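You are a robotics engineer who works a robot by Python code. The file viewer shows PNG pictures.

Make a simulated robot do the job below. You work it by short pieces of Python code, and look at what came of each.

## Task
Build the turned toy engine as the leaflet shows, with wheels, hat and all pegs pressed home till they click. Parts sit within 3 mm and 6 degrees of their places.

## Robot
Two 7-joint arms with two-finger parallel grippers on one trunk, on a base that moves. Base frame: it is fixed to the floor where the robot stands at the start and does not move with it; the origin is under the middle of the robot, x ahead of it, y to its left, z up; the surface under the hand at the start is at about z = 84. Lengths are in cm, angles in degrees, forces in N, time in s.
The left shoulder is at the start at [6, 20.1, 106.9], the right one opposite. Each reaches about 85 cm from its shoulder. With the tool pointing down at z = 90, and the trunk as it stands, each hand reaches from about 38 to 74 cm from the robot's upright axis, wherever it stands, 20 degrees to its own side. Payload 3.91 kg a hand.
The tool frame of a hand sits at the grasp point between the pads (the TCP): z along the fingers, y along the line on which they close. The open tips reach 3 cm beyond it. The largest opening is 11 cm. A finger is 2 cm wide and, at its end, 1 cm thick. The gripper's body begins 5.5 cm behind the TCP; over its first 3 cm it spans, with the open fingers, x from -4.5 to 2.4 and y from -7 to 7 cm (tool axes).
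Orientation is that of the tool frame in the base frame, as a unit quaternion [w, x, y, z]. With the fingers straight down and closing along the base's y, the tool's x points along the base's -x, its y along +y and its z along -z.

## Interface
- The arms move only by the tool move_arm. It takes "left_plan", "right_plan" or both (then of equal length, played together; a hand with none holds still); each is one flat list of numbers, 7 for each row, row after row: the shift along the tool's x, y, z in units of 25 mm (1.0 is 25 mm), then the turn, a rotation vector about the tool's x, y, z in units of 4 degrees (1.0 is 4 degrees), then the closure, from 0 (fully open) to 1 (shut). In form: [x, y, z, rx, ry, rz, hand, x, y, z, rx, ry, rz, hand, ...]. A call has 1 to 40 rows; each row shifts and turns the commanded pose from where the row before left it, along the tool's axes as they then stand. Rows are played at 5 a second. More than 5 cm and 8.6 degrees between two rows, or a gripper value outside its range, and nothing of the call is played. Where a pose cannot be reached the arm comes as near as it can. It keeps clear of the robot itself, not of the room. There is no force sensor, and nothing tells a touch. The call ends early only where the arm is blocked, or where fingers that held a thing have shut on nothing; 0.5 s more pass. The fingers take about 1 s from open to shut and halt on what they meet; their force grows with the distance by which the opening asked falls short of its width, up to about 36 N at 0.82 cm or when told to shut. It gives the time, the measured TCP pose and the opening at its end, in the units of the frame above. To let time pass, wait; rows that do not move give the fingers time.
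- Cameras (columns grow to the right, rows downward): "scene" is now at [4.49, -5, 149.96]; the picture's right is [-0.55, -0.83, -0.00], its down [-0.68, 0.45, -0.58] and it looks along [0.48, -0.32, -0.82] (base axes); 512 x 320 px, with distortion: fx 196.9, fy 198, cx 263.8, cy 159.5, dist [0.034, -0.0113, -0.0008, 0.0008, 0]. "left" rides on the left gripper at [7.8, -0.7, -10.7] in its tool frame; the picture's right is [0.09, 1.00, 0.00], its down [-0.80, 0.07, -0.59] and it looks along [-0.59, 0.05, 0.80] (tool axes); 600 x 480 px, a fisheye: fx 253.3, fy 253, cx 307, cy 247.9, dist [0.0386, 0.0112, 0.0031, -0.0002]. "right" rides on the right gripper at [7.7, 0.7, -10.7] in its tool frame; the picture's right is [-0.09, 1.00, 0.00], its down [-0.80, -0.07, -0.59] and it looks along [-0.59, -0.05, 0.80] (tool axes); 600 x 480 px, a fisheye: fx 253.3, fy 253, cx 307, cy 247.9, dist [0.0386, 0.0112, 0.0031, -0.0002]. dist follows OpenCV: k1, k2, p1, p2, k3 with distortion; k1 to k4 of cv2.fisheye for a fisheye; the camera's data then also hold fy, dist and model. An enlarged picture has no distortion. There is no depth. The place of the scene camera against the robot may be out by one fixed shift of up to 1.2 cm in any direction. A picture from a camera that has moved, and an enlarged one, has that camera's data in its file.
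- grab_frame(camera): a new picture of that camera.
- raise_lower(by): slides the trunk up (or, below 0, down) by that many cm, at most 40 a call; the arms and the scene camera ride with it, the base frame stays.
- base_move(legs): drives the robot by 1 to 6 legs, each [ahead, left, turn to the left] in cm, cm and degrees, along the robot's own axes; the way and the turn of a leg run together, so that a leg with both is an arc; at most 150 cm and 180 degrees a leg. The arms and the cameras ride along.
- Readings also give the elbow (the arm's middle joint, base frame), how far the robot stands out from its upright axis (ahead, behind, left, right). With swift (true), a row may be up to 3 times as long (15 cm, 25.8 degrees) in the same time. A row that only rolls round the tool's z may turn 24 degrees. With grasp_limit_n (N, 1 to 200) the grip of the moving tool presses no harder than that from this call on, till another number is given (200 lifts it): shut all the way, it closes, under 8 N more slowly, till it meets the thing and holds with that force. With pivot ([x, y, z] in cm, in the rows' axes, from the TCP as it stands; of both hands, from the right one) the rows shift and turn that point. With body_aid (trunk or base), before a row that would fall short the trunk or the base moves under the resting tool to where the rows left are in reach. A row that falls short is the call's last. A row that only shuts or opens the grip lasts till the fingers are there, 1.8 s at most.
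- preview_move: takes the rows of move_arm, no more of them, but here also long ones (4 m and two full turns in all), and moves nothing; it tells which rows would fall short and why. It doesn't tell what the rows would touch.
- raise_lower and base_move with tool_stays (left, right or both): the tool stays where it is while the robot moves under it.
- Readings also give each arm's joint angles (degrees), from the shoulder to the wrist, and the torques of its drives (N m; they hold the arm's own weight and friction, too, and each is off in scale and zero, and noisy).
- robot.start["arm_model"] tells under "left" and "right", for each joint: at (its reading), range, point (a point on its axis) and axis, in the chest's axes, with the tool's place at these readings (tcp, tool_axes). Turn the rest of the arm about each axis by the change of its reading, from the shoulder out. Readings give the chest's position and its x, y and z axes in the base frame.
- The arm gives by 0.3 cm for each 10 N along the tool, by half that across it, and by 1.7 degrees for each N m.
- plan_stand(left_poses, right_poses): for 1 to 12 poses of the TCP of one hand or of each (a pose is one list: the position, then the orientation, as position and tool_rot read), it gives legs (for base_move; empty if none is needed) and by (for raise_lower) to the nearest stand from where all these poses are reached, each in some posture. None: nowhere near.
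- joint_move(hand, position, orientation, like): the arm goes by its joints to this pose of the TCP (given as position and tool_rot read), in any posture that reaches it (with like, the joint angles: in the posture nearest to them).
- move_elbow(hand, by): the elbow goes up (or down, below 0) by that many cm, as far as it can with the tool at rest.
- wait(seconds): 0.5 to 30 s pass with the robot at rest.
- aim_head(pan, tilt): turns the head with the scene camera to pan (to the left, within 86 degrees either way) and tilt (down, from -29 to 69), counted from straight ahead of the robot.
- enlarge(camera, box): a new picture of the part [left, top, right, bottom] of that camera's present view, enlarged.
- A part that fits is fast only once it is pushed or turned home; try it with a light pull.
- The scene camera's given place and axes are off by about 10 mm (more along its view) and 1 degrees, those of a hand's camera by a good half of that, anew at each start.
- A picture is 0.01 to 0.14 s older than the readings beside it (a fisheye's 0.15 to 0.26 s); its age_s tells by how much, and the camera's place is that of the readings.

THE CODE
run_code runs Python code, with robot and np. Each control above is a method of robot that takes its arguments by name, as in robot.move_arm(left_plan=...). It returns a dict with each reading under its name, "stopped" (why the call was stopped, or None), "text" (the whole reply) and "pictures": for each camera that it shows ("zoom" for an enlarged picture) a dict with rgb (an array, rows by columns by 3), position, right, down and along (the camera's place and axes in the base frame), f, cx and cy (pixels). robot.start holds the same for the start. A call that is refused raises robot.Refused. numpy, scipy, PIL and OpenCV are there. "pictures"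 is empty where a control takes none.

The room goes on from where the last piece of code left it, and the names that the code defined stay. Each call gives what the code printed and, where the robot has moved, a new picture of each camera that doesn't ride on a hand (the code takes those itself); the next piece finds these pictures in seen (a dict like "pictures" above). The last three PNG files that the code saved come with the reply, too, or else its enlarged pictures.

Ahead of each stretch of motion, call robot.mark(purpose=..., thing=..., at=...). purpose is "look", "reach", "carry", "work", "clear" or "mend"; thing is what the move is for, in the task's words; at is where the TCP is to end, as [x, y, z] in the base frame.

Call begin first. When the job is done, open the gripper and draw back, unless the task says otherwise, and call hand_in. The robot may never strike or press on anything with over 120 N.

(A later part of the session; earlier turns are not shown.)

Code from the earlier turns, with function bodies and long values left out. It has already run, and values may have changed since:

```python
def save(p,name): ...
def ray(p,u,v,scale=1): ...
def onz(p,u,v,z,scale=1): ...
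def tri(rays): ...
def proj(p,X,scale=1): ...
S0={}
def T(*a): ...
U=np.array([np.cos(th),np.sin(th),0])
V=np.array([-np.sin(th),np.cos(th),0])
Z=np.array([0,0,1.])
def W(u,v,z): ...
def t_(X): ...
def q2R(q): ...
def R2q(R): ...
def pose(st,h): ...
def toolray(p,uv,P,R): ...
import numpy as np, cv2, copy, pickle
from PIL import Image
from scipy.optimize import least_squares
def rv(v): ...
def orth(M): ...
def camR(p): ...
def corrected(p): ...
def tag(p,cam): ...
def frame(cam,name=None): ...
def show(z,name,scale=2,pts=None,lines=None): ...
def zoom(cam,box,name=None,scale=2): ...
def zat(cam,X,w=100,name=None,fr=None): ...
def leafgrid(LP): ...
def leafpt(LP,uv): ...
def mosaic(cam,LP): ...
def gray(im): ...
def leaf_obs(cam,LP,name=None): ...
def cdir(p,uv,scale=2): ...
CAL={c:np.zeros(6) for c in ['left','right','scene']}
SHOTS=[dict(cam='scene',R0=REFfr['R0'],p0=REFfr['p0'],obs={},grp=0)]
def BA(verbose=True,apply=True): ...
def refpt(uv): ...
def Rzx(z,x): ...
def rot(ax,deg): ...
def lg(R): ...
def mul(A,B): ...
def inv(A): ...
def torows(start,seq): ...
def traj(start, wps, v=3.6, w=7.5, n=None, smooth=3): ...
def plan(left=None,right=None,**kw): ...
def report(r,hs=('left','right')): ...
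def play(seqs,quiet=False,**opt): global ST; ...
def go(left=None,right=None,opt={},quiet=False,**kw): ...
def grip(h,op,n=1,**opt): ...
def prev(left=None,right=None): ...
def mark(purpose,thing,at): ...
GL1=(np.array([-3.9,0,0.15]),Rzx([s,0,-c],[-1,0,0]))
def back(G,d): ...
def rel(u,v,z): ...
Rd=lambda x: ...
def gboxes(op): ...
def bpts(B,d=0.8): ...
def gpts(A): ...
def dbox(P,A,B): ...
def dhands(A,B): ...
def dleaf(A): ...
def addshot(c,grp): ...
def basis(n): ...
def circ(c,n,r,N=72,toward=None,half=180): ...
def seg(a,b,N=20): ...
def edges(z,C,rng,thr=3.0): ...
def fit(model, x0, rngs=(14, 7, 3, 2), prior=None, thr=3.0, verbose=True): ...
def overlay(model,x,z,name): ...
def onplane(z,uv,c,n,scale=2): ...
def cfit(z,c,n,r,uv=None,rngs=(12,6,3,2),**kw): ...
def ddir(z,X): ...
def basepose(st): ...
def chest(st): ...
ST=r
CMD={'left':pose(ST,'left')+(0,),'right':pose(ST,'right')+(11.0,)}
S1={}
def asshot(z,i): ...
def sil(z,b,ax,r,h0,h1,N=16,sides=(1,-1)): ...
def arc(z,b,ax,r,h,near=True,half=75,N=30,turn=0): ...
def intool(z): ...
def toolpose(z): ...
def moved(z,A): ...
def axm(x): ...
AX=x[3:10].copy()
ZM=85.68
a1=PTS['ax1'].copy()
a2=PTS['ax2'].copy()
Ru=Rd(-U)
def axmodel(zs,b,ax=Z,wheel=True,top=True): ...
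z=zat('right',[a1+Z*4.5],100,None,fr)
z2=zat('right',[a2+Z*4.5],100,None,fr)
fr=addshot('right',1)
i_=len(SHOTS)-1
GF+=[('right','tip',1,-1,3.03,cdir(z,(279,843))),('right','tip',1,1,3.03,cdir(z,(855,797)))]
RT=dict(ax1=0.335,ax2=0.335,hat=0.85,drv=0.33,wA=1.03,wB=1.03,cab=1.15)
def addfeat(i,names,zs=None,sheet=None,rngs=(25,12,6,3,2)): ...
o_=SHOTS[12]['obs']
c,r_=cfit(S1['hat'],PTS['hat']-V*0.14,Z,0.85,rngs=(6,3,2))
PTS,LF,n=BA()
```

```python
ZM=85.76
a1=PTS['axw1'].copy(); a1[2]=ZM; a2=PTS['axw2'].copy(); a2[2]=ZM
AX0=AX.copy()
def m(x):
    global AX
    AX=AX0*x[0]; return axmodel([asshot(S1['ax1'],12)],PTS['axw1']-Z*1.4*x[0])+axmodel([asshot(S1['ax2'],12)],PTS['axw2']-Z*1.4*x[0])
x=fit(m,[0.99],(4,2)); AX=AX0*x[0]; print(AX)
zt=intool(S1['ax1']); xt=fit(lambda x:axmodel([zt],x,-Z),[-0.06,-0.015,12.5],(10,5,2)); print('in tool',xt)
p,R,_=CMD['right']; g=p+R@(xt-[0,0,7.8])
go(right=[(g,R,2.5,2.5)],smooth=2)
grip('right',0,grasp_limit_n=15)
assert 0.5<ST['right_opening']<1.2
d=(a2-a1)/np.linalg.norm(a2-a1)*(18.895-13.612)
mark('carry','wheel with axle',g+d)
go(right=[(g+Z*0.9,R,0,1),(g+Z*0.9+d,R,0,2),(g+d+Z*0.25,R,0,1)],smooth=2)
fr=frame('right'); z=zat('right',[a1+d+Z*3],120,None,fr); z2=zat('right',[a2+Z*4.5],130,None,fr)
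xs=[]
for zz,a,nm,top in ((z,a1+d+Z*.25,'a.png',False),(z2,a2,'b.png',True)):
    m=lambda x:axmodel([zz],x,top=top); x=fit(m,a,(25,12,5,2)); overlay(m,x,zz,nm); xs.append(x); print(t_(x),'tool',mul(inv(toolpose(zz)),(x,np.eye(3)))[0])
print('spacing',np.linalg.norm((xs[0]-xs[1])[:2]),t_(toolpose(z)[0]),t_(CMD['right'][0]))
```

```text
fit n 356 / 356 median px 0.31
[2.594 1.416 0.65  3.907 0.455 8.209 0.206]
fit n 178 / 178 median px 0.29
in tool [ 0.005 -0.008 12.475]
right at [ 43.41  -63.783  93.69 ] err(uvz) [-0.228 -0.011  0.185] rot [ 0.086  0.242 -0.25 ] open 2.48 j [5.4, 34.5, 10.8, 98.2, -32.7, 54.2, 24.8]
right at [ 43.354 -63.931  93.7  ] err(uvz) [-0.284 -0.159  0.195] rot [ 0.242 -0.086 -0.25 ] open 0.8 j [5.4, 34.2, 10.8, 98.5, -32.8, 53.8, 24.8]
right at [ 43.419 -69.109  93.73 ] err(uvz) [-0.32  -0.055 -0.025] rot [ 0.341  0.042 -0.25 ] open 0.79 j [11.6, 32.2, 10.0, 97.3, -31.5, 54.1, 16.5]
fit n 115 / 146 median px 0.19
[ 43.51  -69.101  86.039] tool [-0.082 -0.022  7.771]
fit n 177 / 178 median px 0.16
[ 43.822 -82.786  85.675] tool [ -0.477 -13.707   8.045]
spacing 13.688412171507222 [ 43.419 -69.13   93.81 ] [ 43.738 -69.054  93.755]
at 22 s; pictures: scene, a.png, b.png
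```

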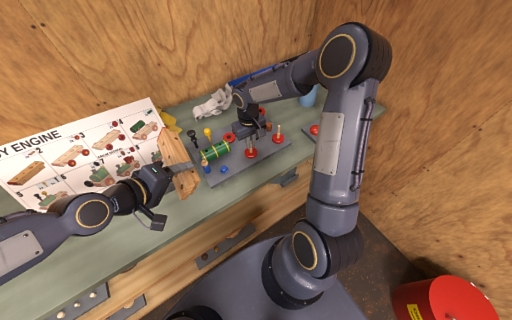

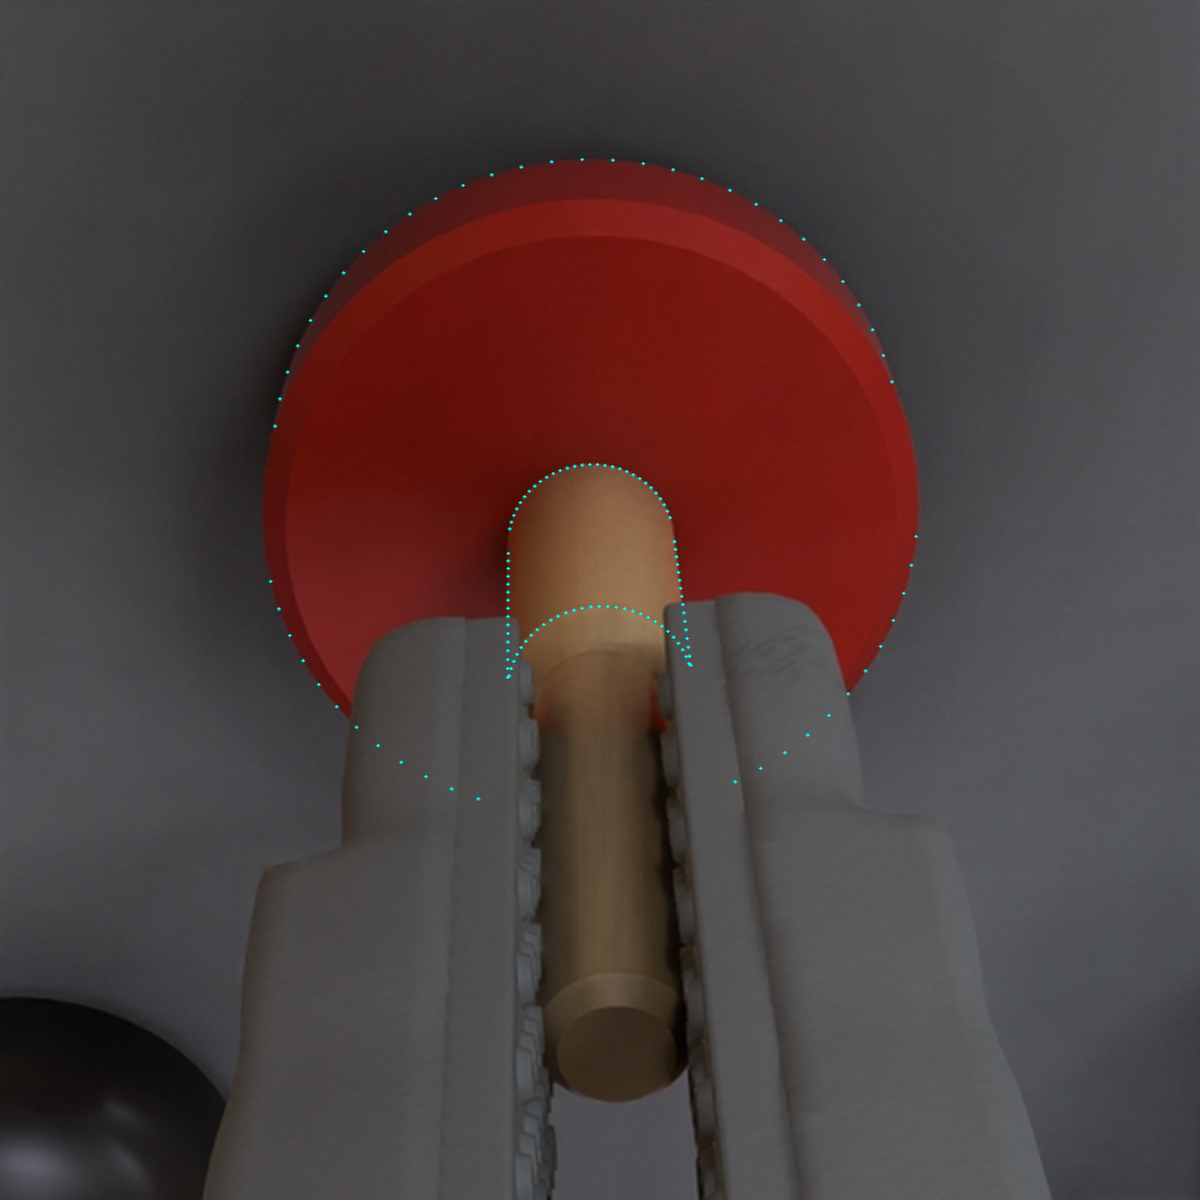

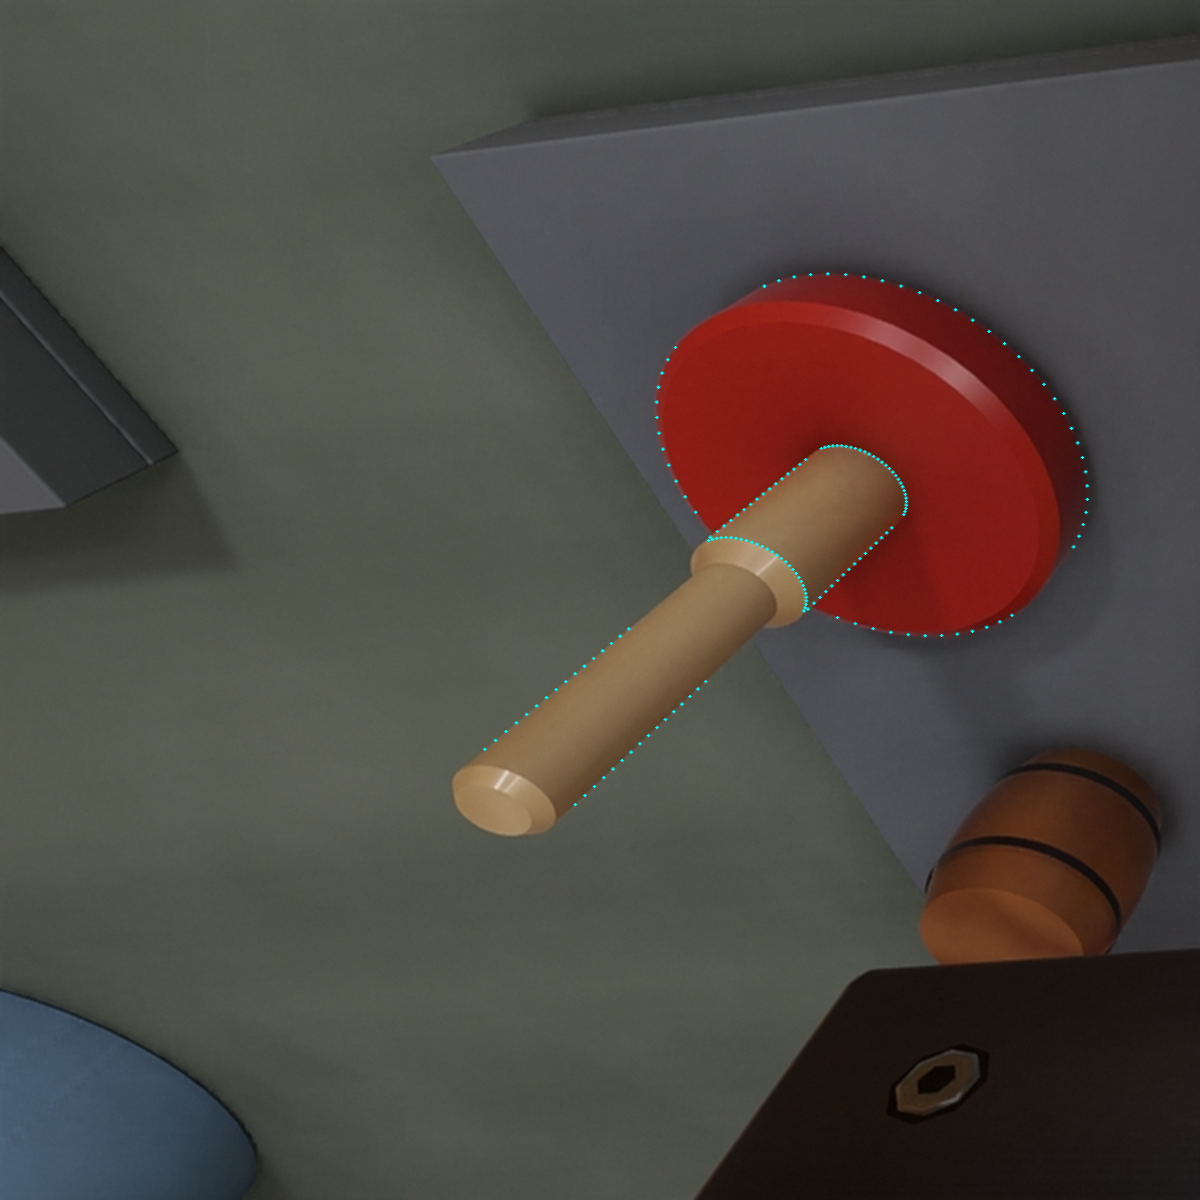

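```python
vis3=r'''
def sync(h,k=0.65):
    p1,R1=pose(ST,h); p2,R2=toolpose(frame(h)); p,R,op=CMD[h]
    CMD[h]=(p+k*((p1+p2)/2-p),rv(k*(lg(R1@R.T)+lg(R2@R.T))/2)@R,op)
def now(h): return CMD[h][0],CMD[h][1],ST[h+'_opening']
def hidden(o,P,A,B,eps=0.06):
    o=(o-A[0])@A[1]; D=(P-A[0])@A[1]-o; L=np.linalg.norm(D,axis=1); h=np.zeros(len(P),bool); D=np.where(abs(D)<1e-9,1e-9,D)
    for lo,hi in B:
        if (o>lo).all() and (o<hi).all(): continue
        t1=(lo-o)/D; t2=(hi-o)/D; a=np.minimum(t1,t2).max(1); b=np.maximum(t1,t2).min(1); h|=(a<b)&(b>0)&(a<1-eps/L)
    return h
def hidcyl(o,P,cyls):
    h=np.zeros(len(P),bool); L=np.linalg.norm(P-o,axis=1)[:,None]; s=np.arange(0.25,16,0.2)
    Q=P[:,None]+(o-P)[:,None]/L[:,None]*s[None,:,None]
    for b,ax,r,h0,h1 in cyls:
        t=(Q-b)@ax; rr=np.linalg.norm(Q-b-t[...,None]*ax,axis=2); h|=((t>h0)&(t<h1)&(rr<r)&(s[None]<L)).any(1)
    return h
HW=2.79; AXF=6.806; AXZ=-2.56; HB=-3.73; HD=-1.54
HF=dict(h1=7.326,h2=1.515,h3=-4.608,h4=-9.412); HR=dict(h1=0.61,h2=0.457,h3=1.113,h4=0.713)
def ch_curves():
    C={}; ey=np.array([0,1.,0]); ez=np.array([0,0,1.]); ex=np.array([1.,0,0])
    for k in HF: C[k]=(circ(np.array([HF[k],0,0]),ez,HR[k],40),[ez])
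    for s,nm in ((1,'L'),(-1,'R')):
        C['top'+nm]=(seg([-11.2,s*HW,0],[11.2,s*HW,0],60),[ez,s*ey]); C['bot'+nm]=(seg([-9.8,s*HW,HB],[9.7,s*HW,HB],50),[-ez,s*ey])
        for t,n2 in ((1,'F'),(-1,'B')): C['ax'+n2+nm]=(circ(np.array([t*AXF,s*HW,AXZ]),ey,0.70 if s>0 else 0.51,40),[s*ey])
        C['rv'+nm]=(seg([-11.4,s*HW,-.1],[-11.4,s*HW,HD+.1],10),[-ex,s*ey]); C['rw'+nm]=(seg([-9.97,s*HW,HD-.1],[-9.97,s*HW,HB+.1],10),[-ex,s*ey])
    C['rear']=(seg([-11.4,-2.7,0],[-11.4,2.7,0],20),[ez,-ex]); C['rearlow']=(seg([-11.4,-2.7,HD],[-11.4,2.7,HD],20),[-ez,-ex])
    return C
CHB=np.array([((-11.36,-2.75,-1.5),(11.66,2.75,-.04)),((-9.93,-2.75,-3.69),(9.9,2.75,-1.4))])
def wheelcyl(sides=(1,-1)): return [(np.array([t*AXF,s*HW,AXZ]),np.array([0,s*1.,0]),2.75,-0.05,1.7) for t in (1,-1) for s in sides]
def dpose(A,x): return A[0]+A[1]@x[:3],A[1]@rv(x[3:6])
def chfit(zs,A,hands=(),cyls=(),boxes=(),rngs=(25,12,6,3,2),names=None,skip=(),rotprior=None):
    for rep in range(2):
        cur=[]
        for z in zs:
            o=(z['position']-A[0])@A[1]
            for k,(P,ns) in ch_curves().items():
                if k in skip: continue
                d=o-P.mean(0); d/=np.linalg.norm(d)
                if max(n@d for n in ns)<0.12: continue
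                h=hidden(o,P,(np.zeros(3),np.eye(3)),list(CHB)+list(boxes))
                if len(cyls): h|=hidcyl(o,P,cyls)
                Pw=P@A[1].T+A[0]
                for G in hands: h|=hidden(z['position'],Pw,G,gboxes(G[2])[[0,1,4,5,6,7,8,9] if np.linalg.norm(G[0]-z['position'])<14 else slice(None)]+np.array([[-.1]*3,[.1]*3]))
                uv=proj(z,Pw); H,Wd=z['rgb'].shape[:2]; h|=(uv[:,0]<3)|(uv[:,0]>Wd-4)|(uv[:,1]<3)|(uv[:,1]>H-4)|((Pw-z['position'])@z['along']<1)
                idx=np.where(~h)[0]
                for part in np.split(idx,np.where(np.diff(idx)>1)[0]+1):
                    if len(part)>=4: cur.append((z,P[part]))
        def m(x):
            B=dpose(A,x); return [(z,P@B[1].T+B[0]) for z,P in cur]
        x=fit(m,np.zeros(6),rngs if rep==0 else rngs[-2:],verbose=rep==1,prior=(lambda x:x[3:5]/rotprior) if rotprior else None)
        if rep==1 and names:
            for z,nm in zip(zs,names):
                if nm: overlay(m,x,z,nm)
        A=dpose(A,x)
    return A
def pdiff(A,B): return (B[1].T@(A[0]-B[0])).round(3),np.degrees(lg(B[1].T@A[1])).round(2)
I3=np.eye(3); O3=np.zeros(3)
'''
exec(vis3)
p,R,_=CMD['right']; p=p-Z*0.33-V*0.04
go(right=[(p,R,0,0.5)],smooth=1)
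mark('clear','wheel with axle',p+Z*6)
grip('right',3.0)
sync('right'); sync('left')
zl=intool(zoom('left',[210,110,400,300])); CinL=chfit([zl],inv(GL1),hands=[(O3,I3,5.6)],names=['a.png']); print(pdiff(CinL,inv(GL1)))
GL1m=inv(CinL); CH=mul(CMD['left'][:2],CinL)
zs_=zat('scene',[CH[0]],130); CHs=chfit([zs_],CH,hands=[now('left')],rngs=(6,3,2),names=['b.png']); print(pdiff(CHs,CH))
GR1=(np.array([0.5,-2.3,-1.865]),Rzx([0,1,0],[-1,0,0]))
print(dhands(GL1m+(7.5,),GR1+(6,)))
pre=mul(CH,back(GR1,5.5)); p,R,_=CMD['right']
sq=plan(right=[(p+Z*6.5,R,3.5,3),mul(CH,back(GR1,9))+(6,),pre+(6,3)]); print(len(sq['right']),min(dhands(a,now('left')) for a in sq['right']),min(dbox(gpts(a),CH,CHB) for a in sq['right']),min(dleaf(a) for a in sq['right']))
for a in sq['right'][:6]: print(t_(a[0]))
```

```text
right at [ 43.601 -69.177  93.61 ] err(uvz) [-0.138 -0.083  0.185] rot [ 0.242 -0.086 -0.25 ] open 0.79 j [12.7, 32.4, 11.5, 97.3, -32.6, 54.2, 17.1]
right at [ 43.516 -69.126  93.45 ] err(uvz) [-0.223 -0.032  0.025] rot [ 0.228  0.028 -0.25 ] open 2.98 j [12.9, 32.6, 11.5, 97.4, -32.7, 54.0, 17.2]
fit n 43 / 120 median px 0.24
(array([-0.553, -0.223,  0.646]), array([ 3.54, -1.8 , -1.07]))
fit n 247 / 404 median px 0.49
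(array([-0.127, -0.354,  0.044]), array([-3.22, -0.02, -3.06]))
1.95
13 2.1 2.3628637286140743 18.41
[ 43.534 -69.129  93.959]
[ 43.534 -69.129  95.392]
[ 43.441 -68.828  97.607]
[ 43.093 -67.7   100.094]
[ 42.487 -65.74  102.302]
[ 41.67  -63.097 104.28 ]
at 24 s; pictures: scene, a.png, b.png
```

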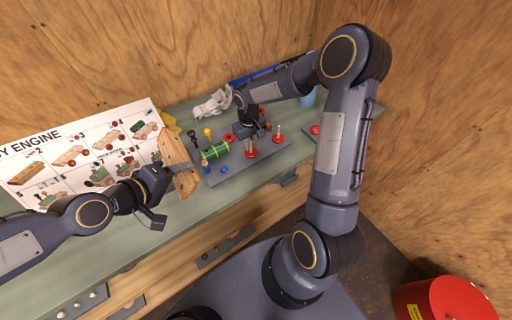

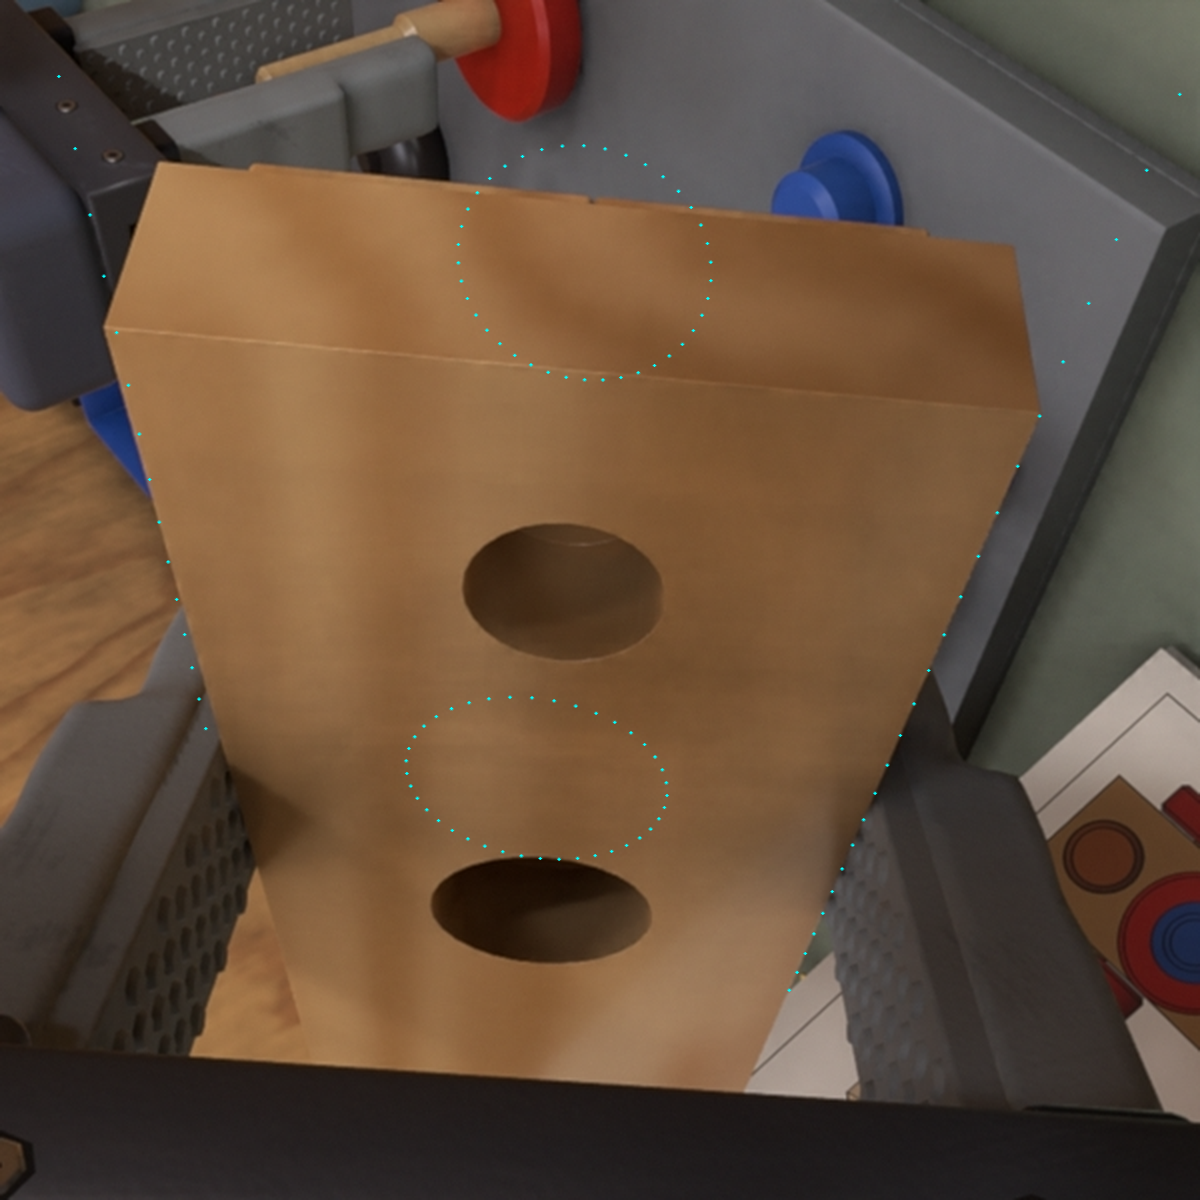

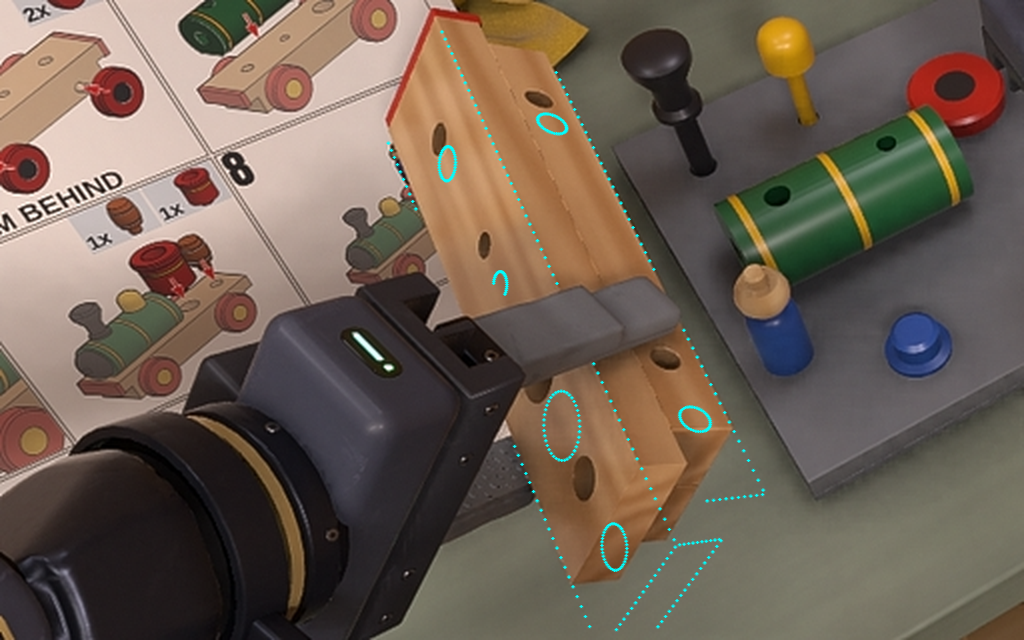

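```python
CP=dict(h1=(HF['h1'],0,0),h2=(HF['h2'],0,0),h3=(HF['h3'],0,0),h4=(HF['h4'],0,0),rR=(-11.4,-HW,0),rL=(-11.4,HW,0),rRl=(-11.4,-HW,HD),rLl=(-11.4,HW,HD),aFR=(AXF,-HW,AXZ),aBR=(-AXF,-HW,AXZ),fR=(11.71,-2.74,0),fL=(11.71,2.74,0))
def pnp(A,obs):
    def res(x):
        B=dpose(A,x); return np.concatenate([proj(z,B[0]+B[1]@np.array(CP[k]),2)[0]-uv for z,k,uv in obs])
    s=least_squares(res,np.zeros(6)); print('pnp rms',np.sqrt(np.mean(s.fun**2))); return dpose(A,s.x)
A=pnp(inv(GL1),[(zl,'h4',(563,590)),(zl,'h3',(541,910)),(zl,'rR',(105,327)),(zl,'rL',(1041,412)),(zl,'rRl',(158,161)),(zl,'rLl',(1015,245))]); print(pdiff(A,inv(GL1)))
CinL=chfit([zl],A,hands=[(O3,I3,5.6)],names=['a.png'],rngs=(6,3,2)); print(pdiff(CinL,inv(GL1)))
GL1m=inv(CinL); CH=mul(CMD['left'][:2],CinL); print(GL1m)
CHs=chfit([zs_],CH,hands=[now('left')],rngs=(6,3,2),names=['b.png']); print(pdiff(CHs,CH))
```

```text
pnp rms 1.3585526561158665
(array([ 2.02 , -0.006,  0.08 ]), array([0.01, 1.83, 0.04]))
fit n 160 / 170 median px 0.22
(array([2.015, 0.009, 0.182]), array([0.16, 1.39, 0.17]))
(array([-5.913,  0.008, -0.175]), array([[-0.918,  0.003,  0.397],
       [ 0.002,  1.   , -0.004],
       [-0.397, -0.003, -0.918]]))
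fit n 404 / 406 median px 0.18
(array([-0.101, -0.151,  0.088]), array([ 0.07,  0.19, -0.05]))
at 24 s; pictures: a.png, b.png
```

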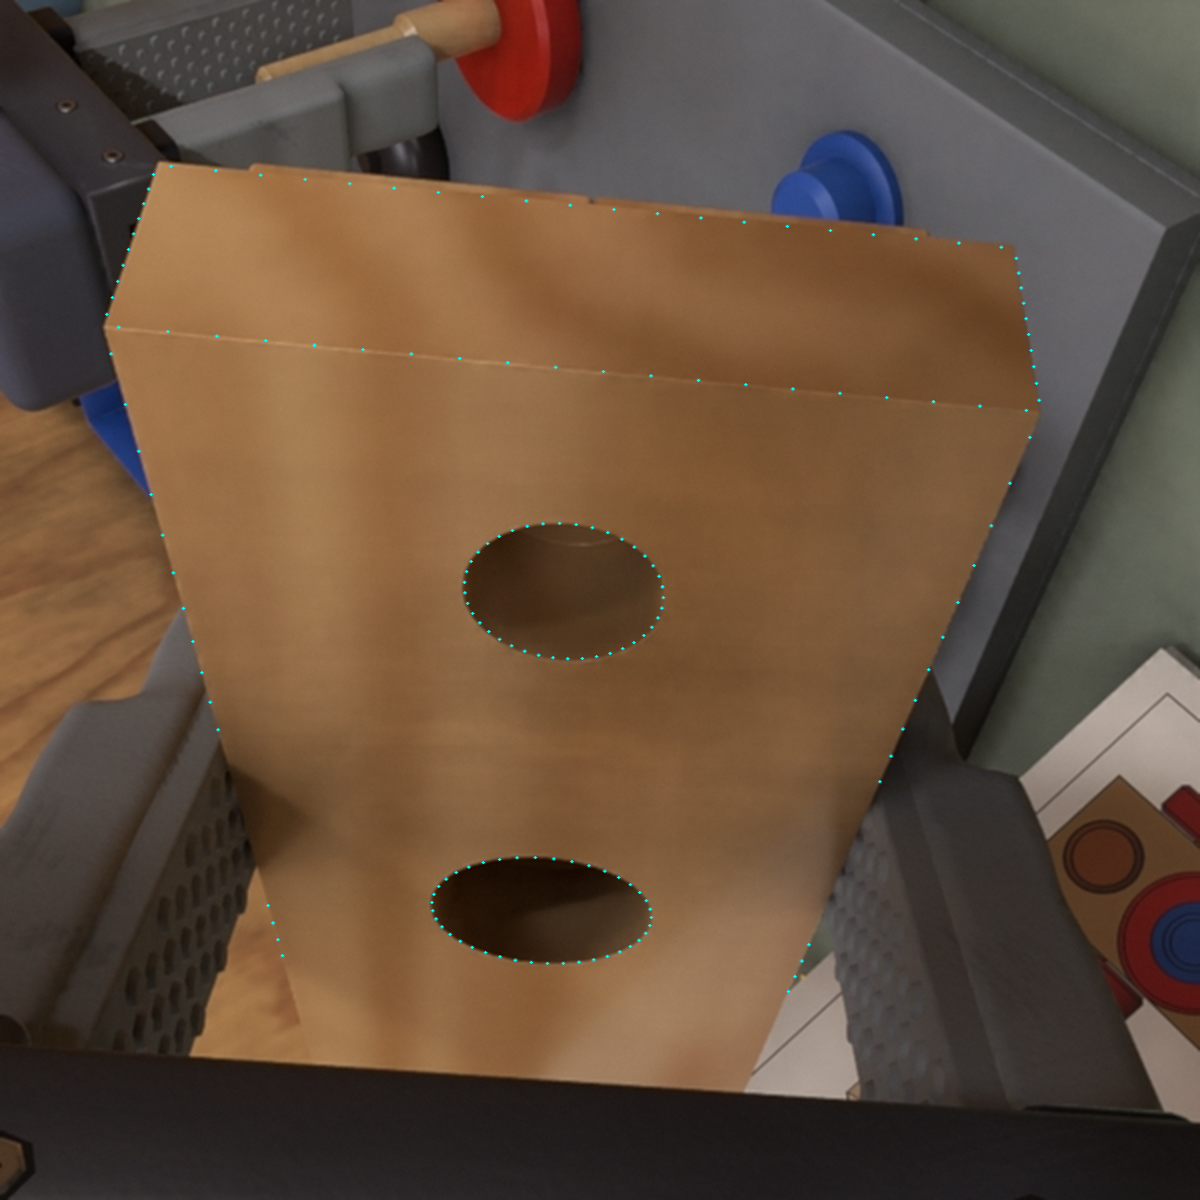

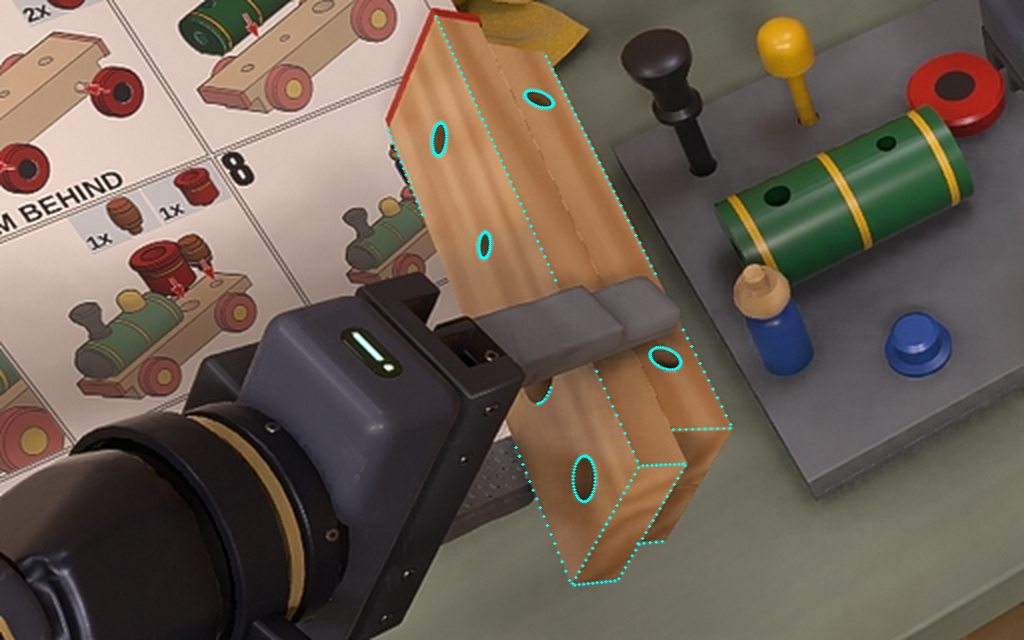

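```python
GR1=(np.array([0.2,-2.3,-1.865]),Rzx([0,1,0],[-1,0,0]))
pre=mul(CH,back(GR1,5.0)); p,R,_=CMD['right']
sq=plan(right=[(p+Z*7,R,3.5,3),mul(CH,back(GR1,8.5))+(6,),pre+(6,3)]); print(len(sq['right']),min(dhands(a,now('left')) for a in sq['right']),min(dbox(gpts(a),CH,CHB) for a in sq['right']))
mark('reach','chassis',mul(CH,GR1)[0]); play(sq); sync('right')
fr=frame('right','c.png'); zr=zoom('right',[195,70,415,290]); zr=moved(intool(zr),CMD['right'])
CHr=chfit([zr],CH,hands=[now('left'),now('right')],names=['a.png'],rngs=(12,6,3,2)); print(pdiff(CHr,CH))
zs_=zat('scene',[W(43.8,-76,90)],80,'b.png')
```

```text
13 3.84 1.9450257067709822
right at [ 40.599 -48.829 109.75 ] err(uvz) [ 0.104 -0.068  0.12 ] rot [0.031 0.217 0.275] open 6.01 j [11.1, 23.2, 28.7, 96.5, 9.9, 58.4, 11.3]
fit n 111 / 117 median px 0.28
(array([-0.087,  0.19 ,  0.135]), array([ 3.61,  0.05, -0.66]))
at 27 s; pictures: scene, c.png, a.png, b.png
```

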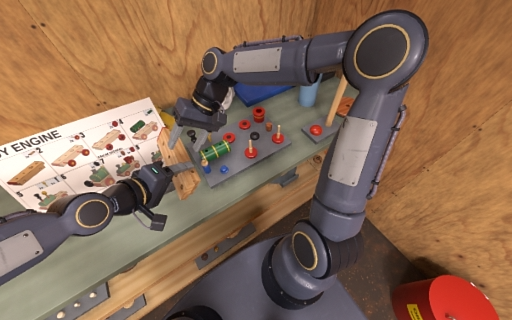

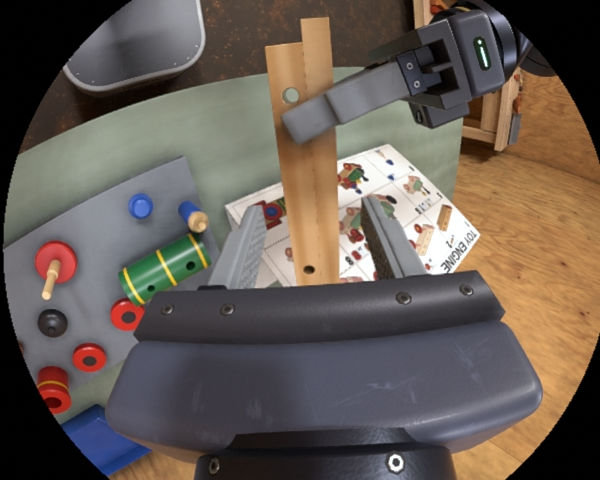

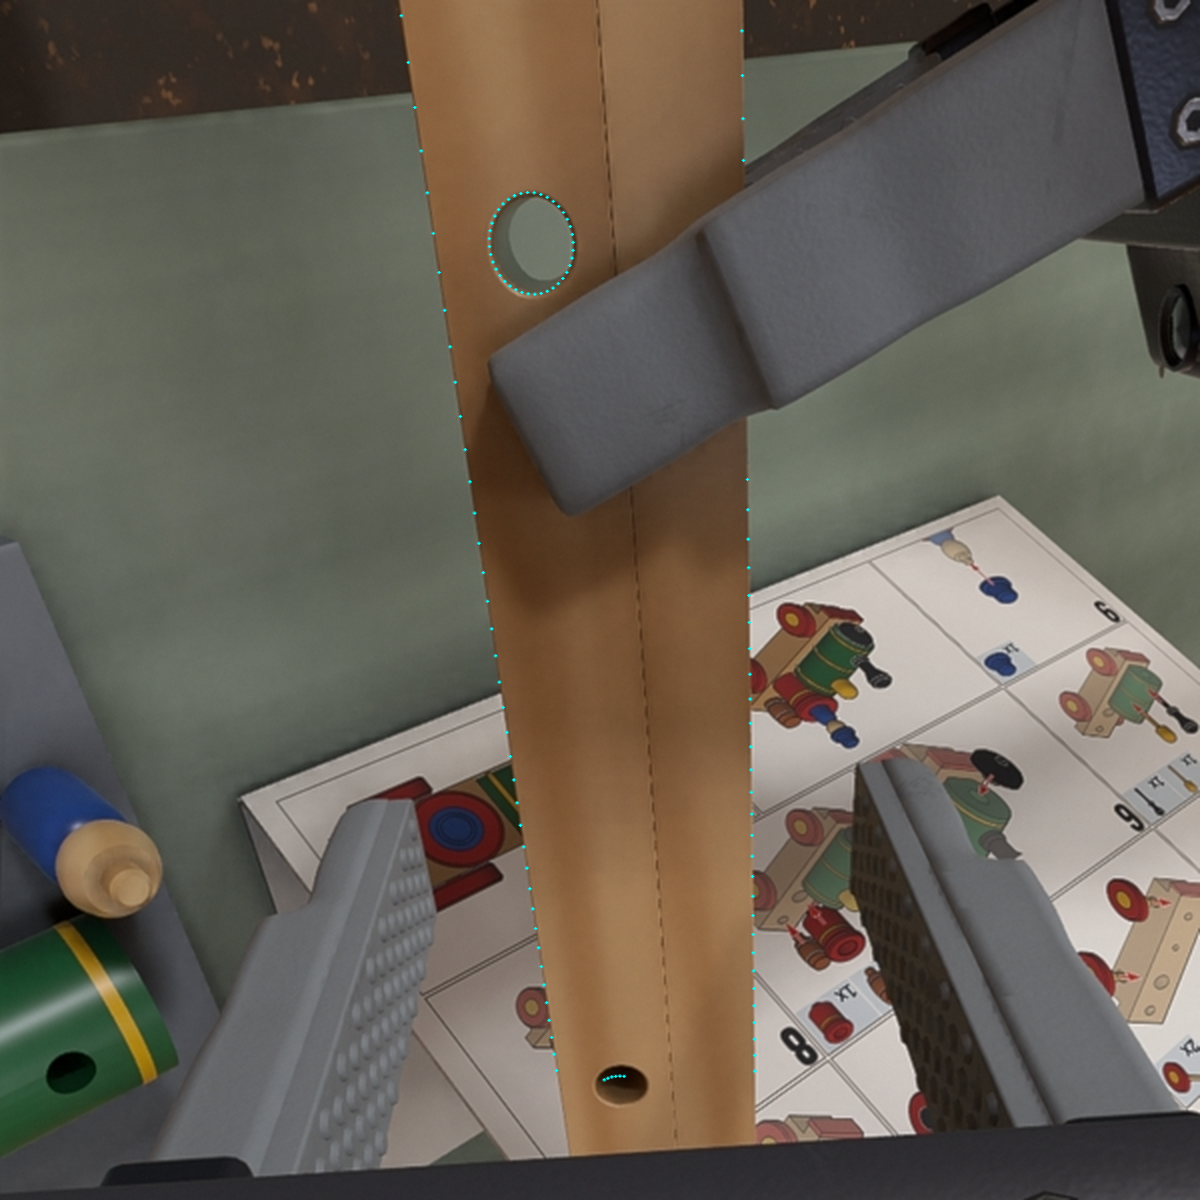

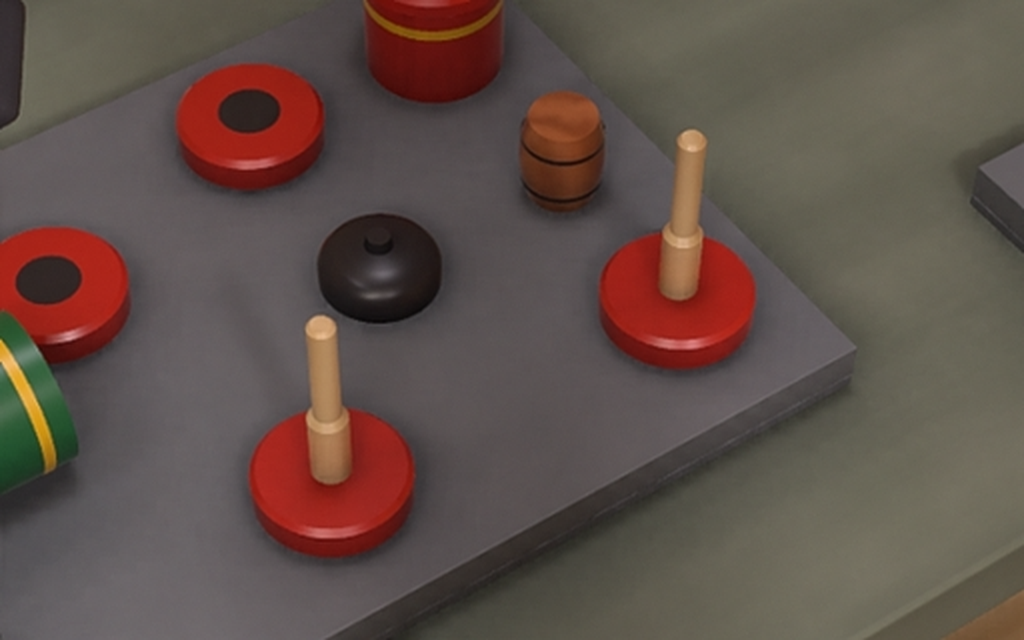

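```python
RT.update(wA=1.08,wB=1.08,cab=1.33,hat=0.9,bh1=0.6,bh2=0.45)
addshot('right',1); addfeat(13,['wA','wB','cab','bh1','bh2'],sheet='b.png',rngs=(14,7,3,2))
addshot('scene',1); addfeat(14,['wB','cab'],rngs=(4,3,2))
PTS,LF,n=BA(verbose=False); print({c:(CAL[c][:3].round(3),np.degrees(CAL[c][3:]).round(3)) for c in CAL})
zz=asshot(zs_,14); xs=[]
for a in (a1+d,a2):
    x=fit(lambda x:axmodel([zz],np.r_[x,ZM]),a[:2],(5,3,2)); xs.append(np.r_[x,ZM]); print(t_(xs[-1]))
print('spacing',np.linalg.norm(xs[0]-xs[1]),np.linalg.norm(PTS['c0_axF']-PTS['c0_axR'])); A1,A2=xs
zr=moved(intool(zr),CMD['right']); zr2=moved(intool(zoom('right',[240,5,360,125])),CMD['right'])
CHr=chfit([zr,zr2],CH,hands=[now('left'),now('right')],names=[None,'a.png'],rngs=(12,6,3,2),skip=('axFR',),rotprior=0.0003); print(pdiff(CHr,CH))
```

```text
right shot 13 121
13 wA [ 0.024 -0.334  0.   ] 1.39
13 wB [-0.239  0.113  0.   ] 1.689
13 cab [-0.398 -0.224  0.   ] 1.485
13 bh1 [0.165 0.17  0.   ] 0.721
13 bh2 [ 0.119 -0.437  0.   ] 0.734
scene shot 14 139
14 wB [ 0.097 -0.133  0.   ] 1.079
14 cab [ 0.094 -0.142  0.   ] 1.344
{'left': (array([0.545, 0.138, 0.092]), array([-0.355, -0.181, -0.042])), 'right': (array([-0.452,  0.202, -0.264]), array([0.15 , 0.407, 0.113])), 'scene': (array([-1.052,  0.648, -0.222]), array([ 0.499, -0.096, -0.544]))}
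fit n 178 / 178 median px 0.1
[ 43.61  -69.119  85.76 ]
fit n 178 / 178 median px 0.11
[ 43.929 -82.73   85.76 ]
spacing 13.615496566369107 13.604927133764305
fit n 186 / 193 median px 0.4
(array([-0.026,  0.313, -0.029]), array([-0.  , -0.01, -1.84]))
at 27 s; pictures: t.png, b.png, a.png
```

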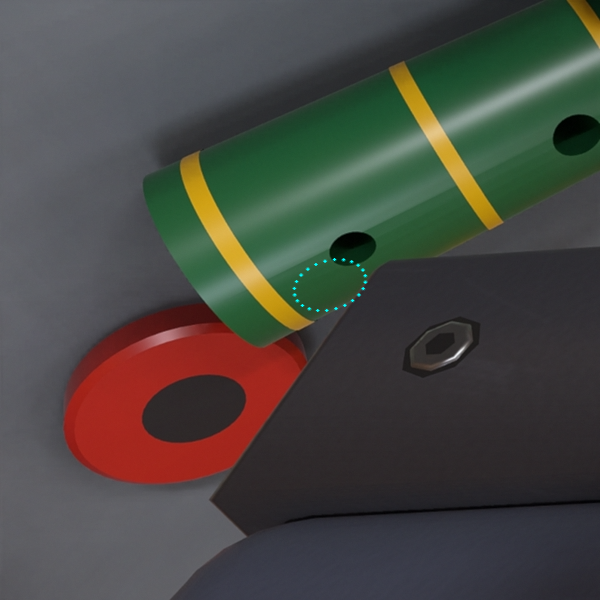

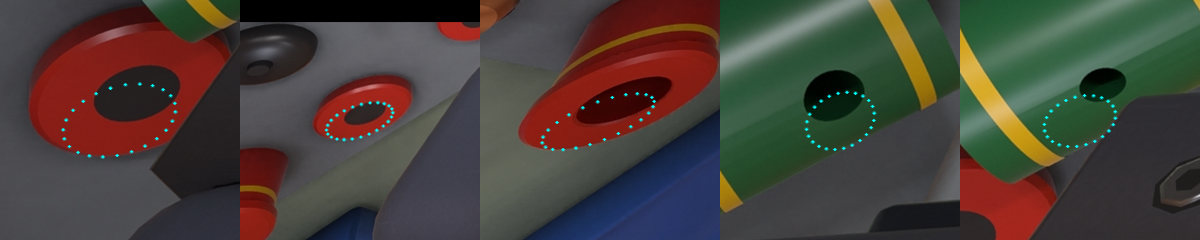

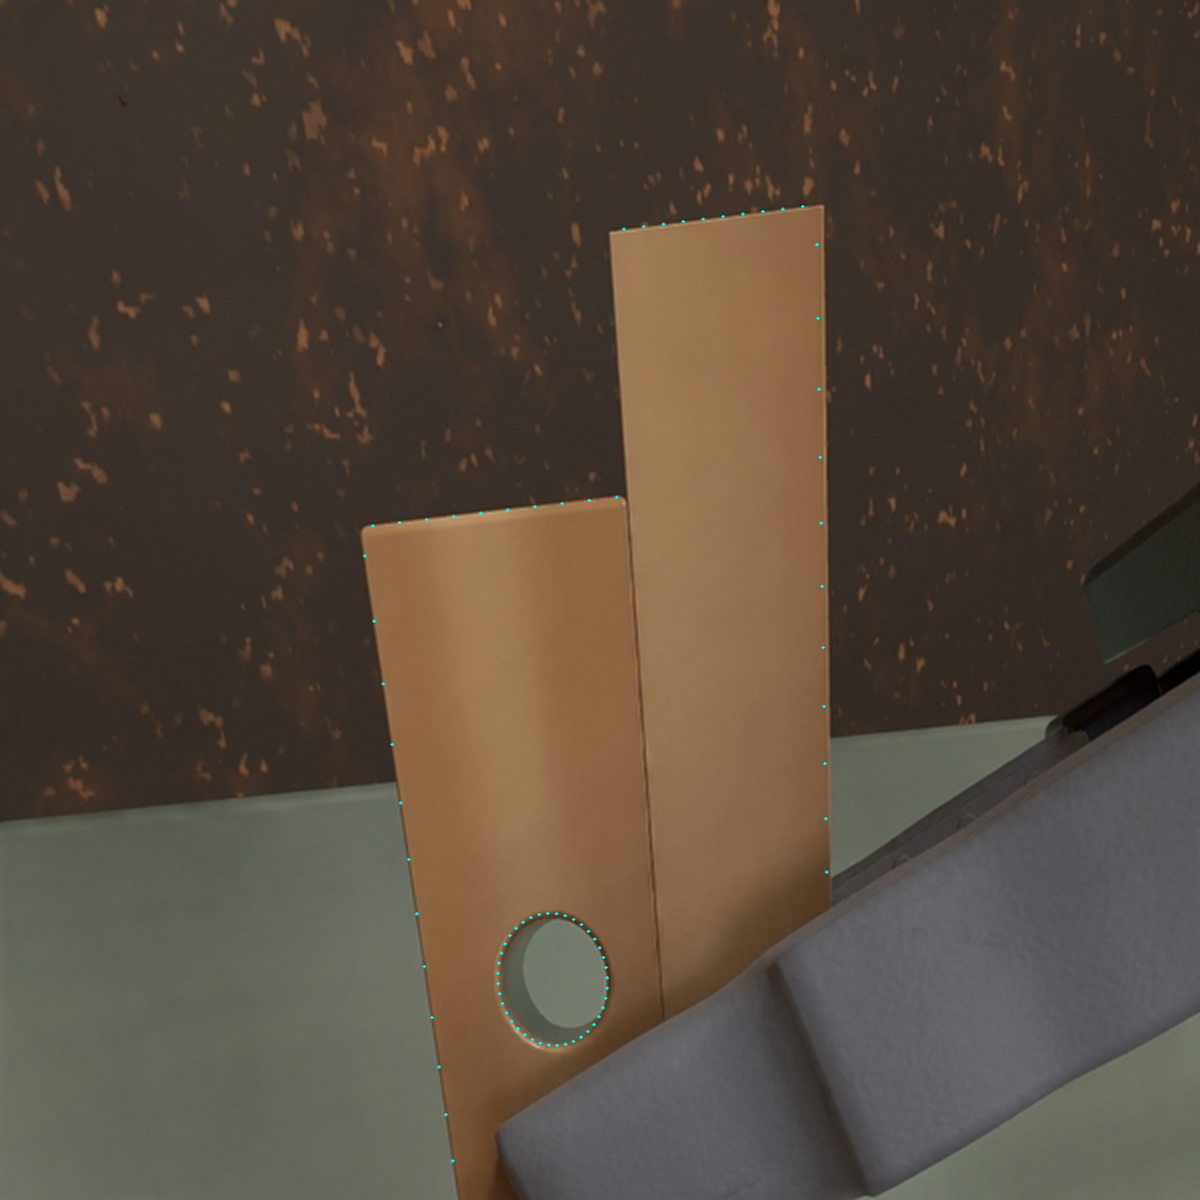

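```python
vis4=r'''
def coarse(z,curves,R=50):
    if 'gx' not in z:
        f=cv2.GaussianBlur(np.sqrt(z['rgb'].astype(np.float32)+10)*20,(0,0),1.6); z['gx']=cv2.Sobel(f,cv2.CV_32F,1,0)/8; z['gy']=cv2.Sobel(f,cv2.CV_32F,0,1)/8
    H,Wd=z['rgb'].shape[:2]; pad=((R+1,R+1),(R+1,R+1),(0,0)); gx=np.pad(z['gx'],pad); gy=np.pad(z['gy'],pad); S=0
    for C in curves:
        uv=proj(z,C); t=np.gradient(uv,axis=0); t/=np.linalg.norm(t,axis=1)[:,None]+1e-9
        for (u,v),(a,b) in zip(np.round(uv).astype(int),t):
            if 0<=u<Wd and 0<=v<H: S=S+np.sqrt(np.minimum(np.linalg.norm(gx[v+1:v+2*R+2,u+1:u+2*R+2]*b-gy[v+1:v+2*R+2,u+1:u+2*R+2]*a,axis=2),12))
    i,j=np.unravel_index(S.argmax(),S.shape); return np.array([j-R,i-R],float)
def cfit2(z,c,n,r,R=50,**kw):
    for RR in (R,6): c=onplane(z,proj(z,c)[0]+coarse(z,[circ(c,n,r,**kw)],RR),c,n,1)
    return cfit(z,c,n,r,rngs=(4,2),**kw)
def addfeat(i,names,zs=None,sheet=None,R=50):
    cam=SHOTS[i]['cam']; tiles=[]
    for k in names:
        zz=zs[k] if zs else zat(cam,[PTS[k]],90 if cam!='scene' else 64)
        c,r_=cfit2(zz,PTS[k],Z,RT[k],R); SHOTS[i]['obs'][k]=ddir(zz,c); print(i,k,t_(c-PTS[k]),round(r_,3))
        if sheet:
            im=zz['rgb'].copy()
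            for u,v in proj(zz,circ(c,Z,r_,24)): cv2.circle(im,(int(round(u)),int(round(v))),1,(0,255,255),-1)
            u,v=proj(zz,c)[0]; tiles.append(np.array(Image.fromarray(im).crop((int(u)-120,int(v)-120,int(u)+120,int(v)+120))))
    if sheet: Image.fromarray(np.hstack(tiles)).save(sheet)
'''
exec(vis4)
addfeat(13,['wA','wB','cab','bh1','bh2'],sheet='b.png')
PTS,LF,n=BA(verbose=False); print({c:(CAL[c][:3].round(3),np.degrees(CAL[c][3:]).round(3)) for c in CAL})
g=mul(CH,GR1)
go(right=[g+(5.2,2.5)],smooth=2)
grip('right',0,grasp_limit_n=200); report(ST,['left'])
zl=intool(zoom('left',[210,110,400,300])); C2=chfit([zl],CinL,hands=[(O3,I3,5.6)],rngs=(12,6,3,2)); print(pdiff(C2,CinL))
fr=frame('right','a.png')
```

```text
13 wA [-0.547  0.426  0.   ] 1.071
13 wB [-0.741  0.645  0.   ] 1.047
13 cab [-0.734  0.883  0.   ] 1.31
13 bh1 [-0.473  0.196  0.   ] 0.628
13 bh2 [-0.615  0.749  0.   ] 0.49
{'left': (array([0.547, 0.141, 0.083]), array([-0.358, -0.189, -0.038])), 'right': (array([-0.445,  0.205, -0.276]), array([0.149, 0.374, 0.119])), 'scene': (array([-1.039,  0.596, -0.231]), array([ 0.464, -0.107, -0.551]))}
right at [ 40.462 -45.678 105.78 ] err(uvz) [-0.032 -0.129 -0.018] rot [-0.314  0.01  -0.267] open 5.2 j [9.1, 28.4, 29.8, 100.3, 6.8, 48.8, 14.0]
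right at [ 40.421 -45.637 105.83 ] err(uvz) [-0.073 -0.088  0.032] rot [-0.055 -0.029 -0.418] open 3.77 j [9.2, 28.3, 29.9, 100.3, 7.0, 48.8, 14.0]
left at [ 34.394 -42.626 105.26 ] err(uvz) [-0.03   0.034  0.051] rot [ 0.09   0.08  -0.248] open 5.6 j [33.7, 23.2, 60.7, 129.8, -15.2, 6.2, 39.5]
fit n 168 / 170 median px 0.26
(array([-0.02 , -0.003,  0.022]), array([ 0.03,  0.19, -0.04]))
at 29 s; pictures: scene, b.png, a.png
```

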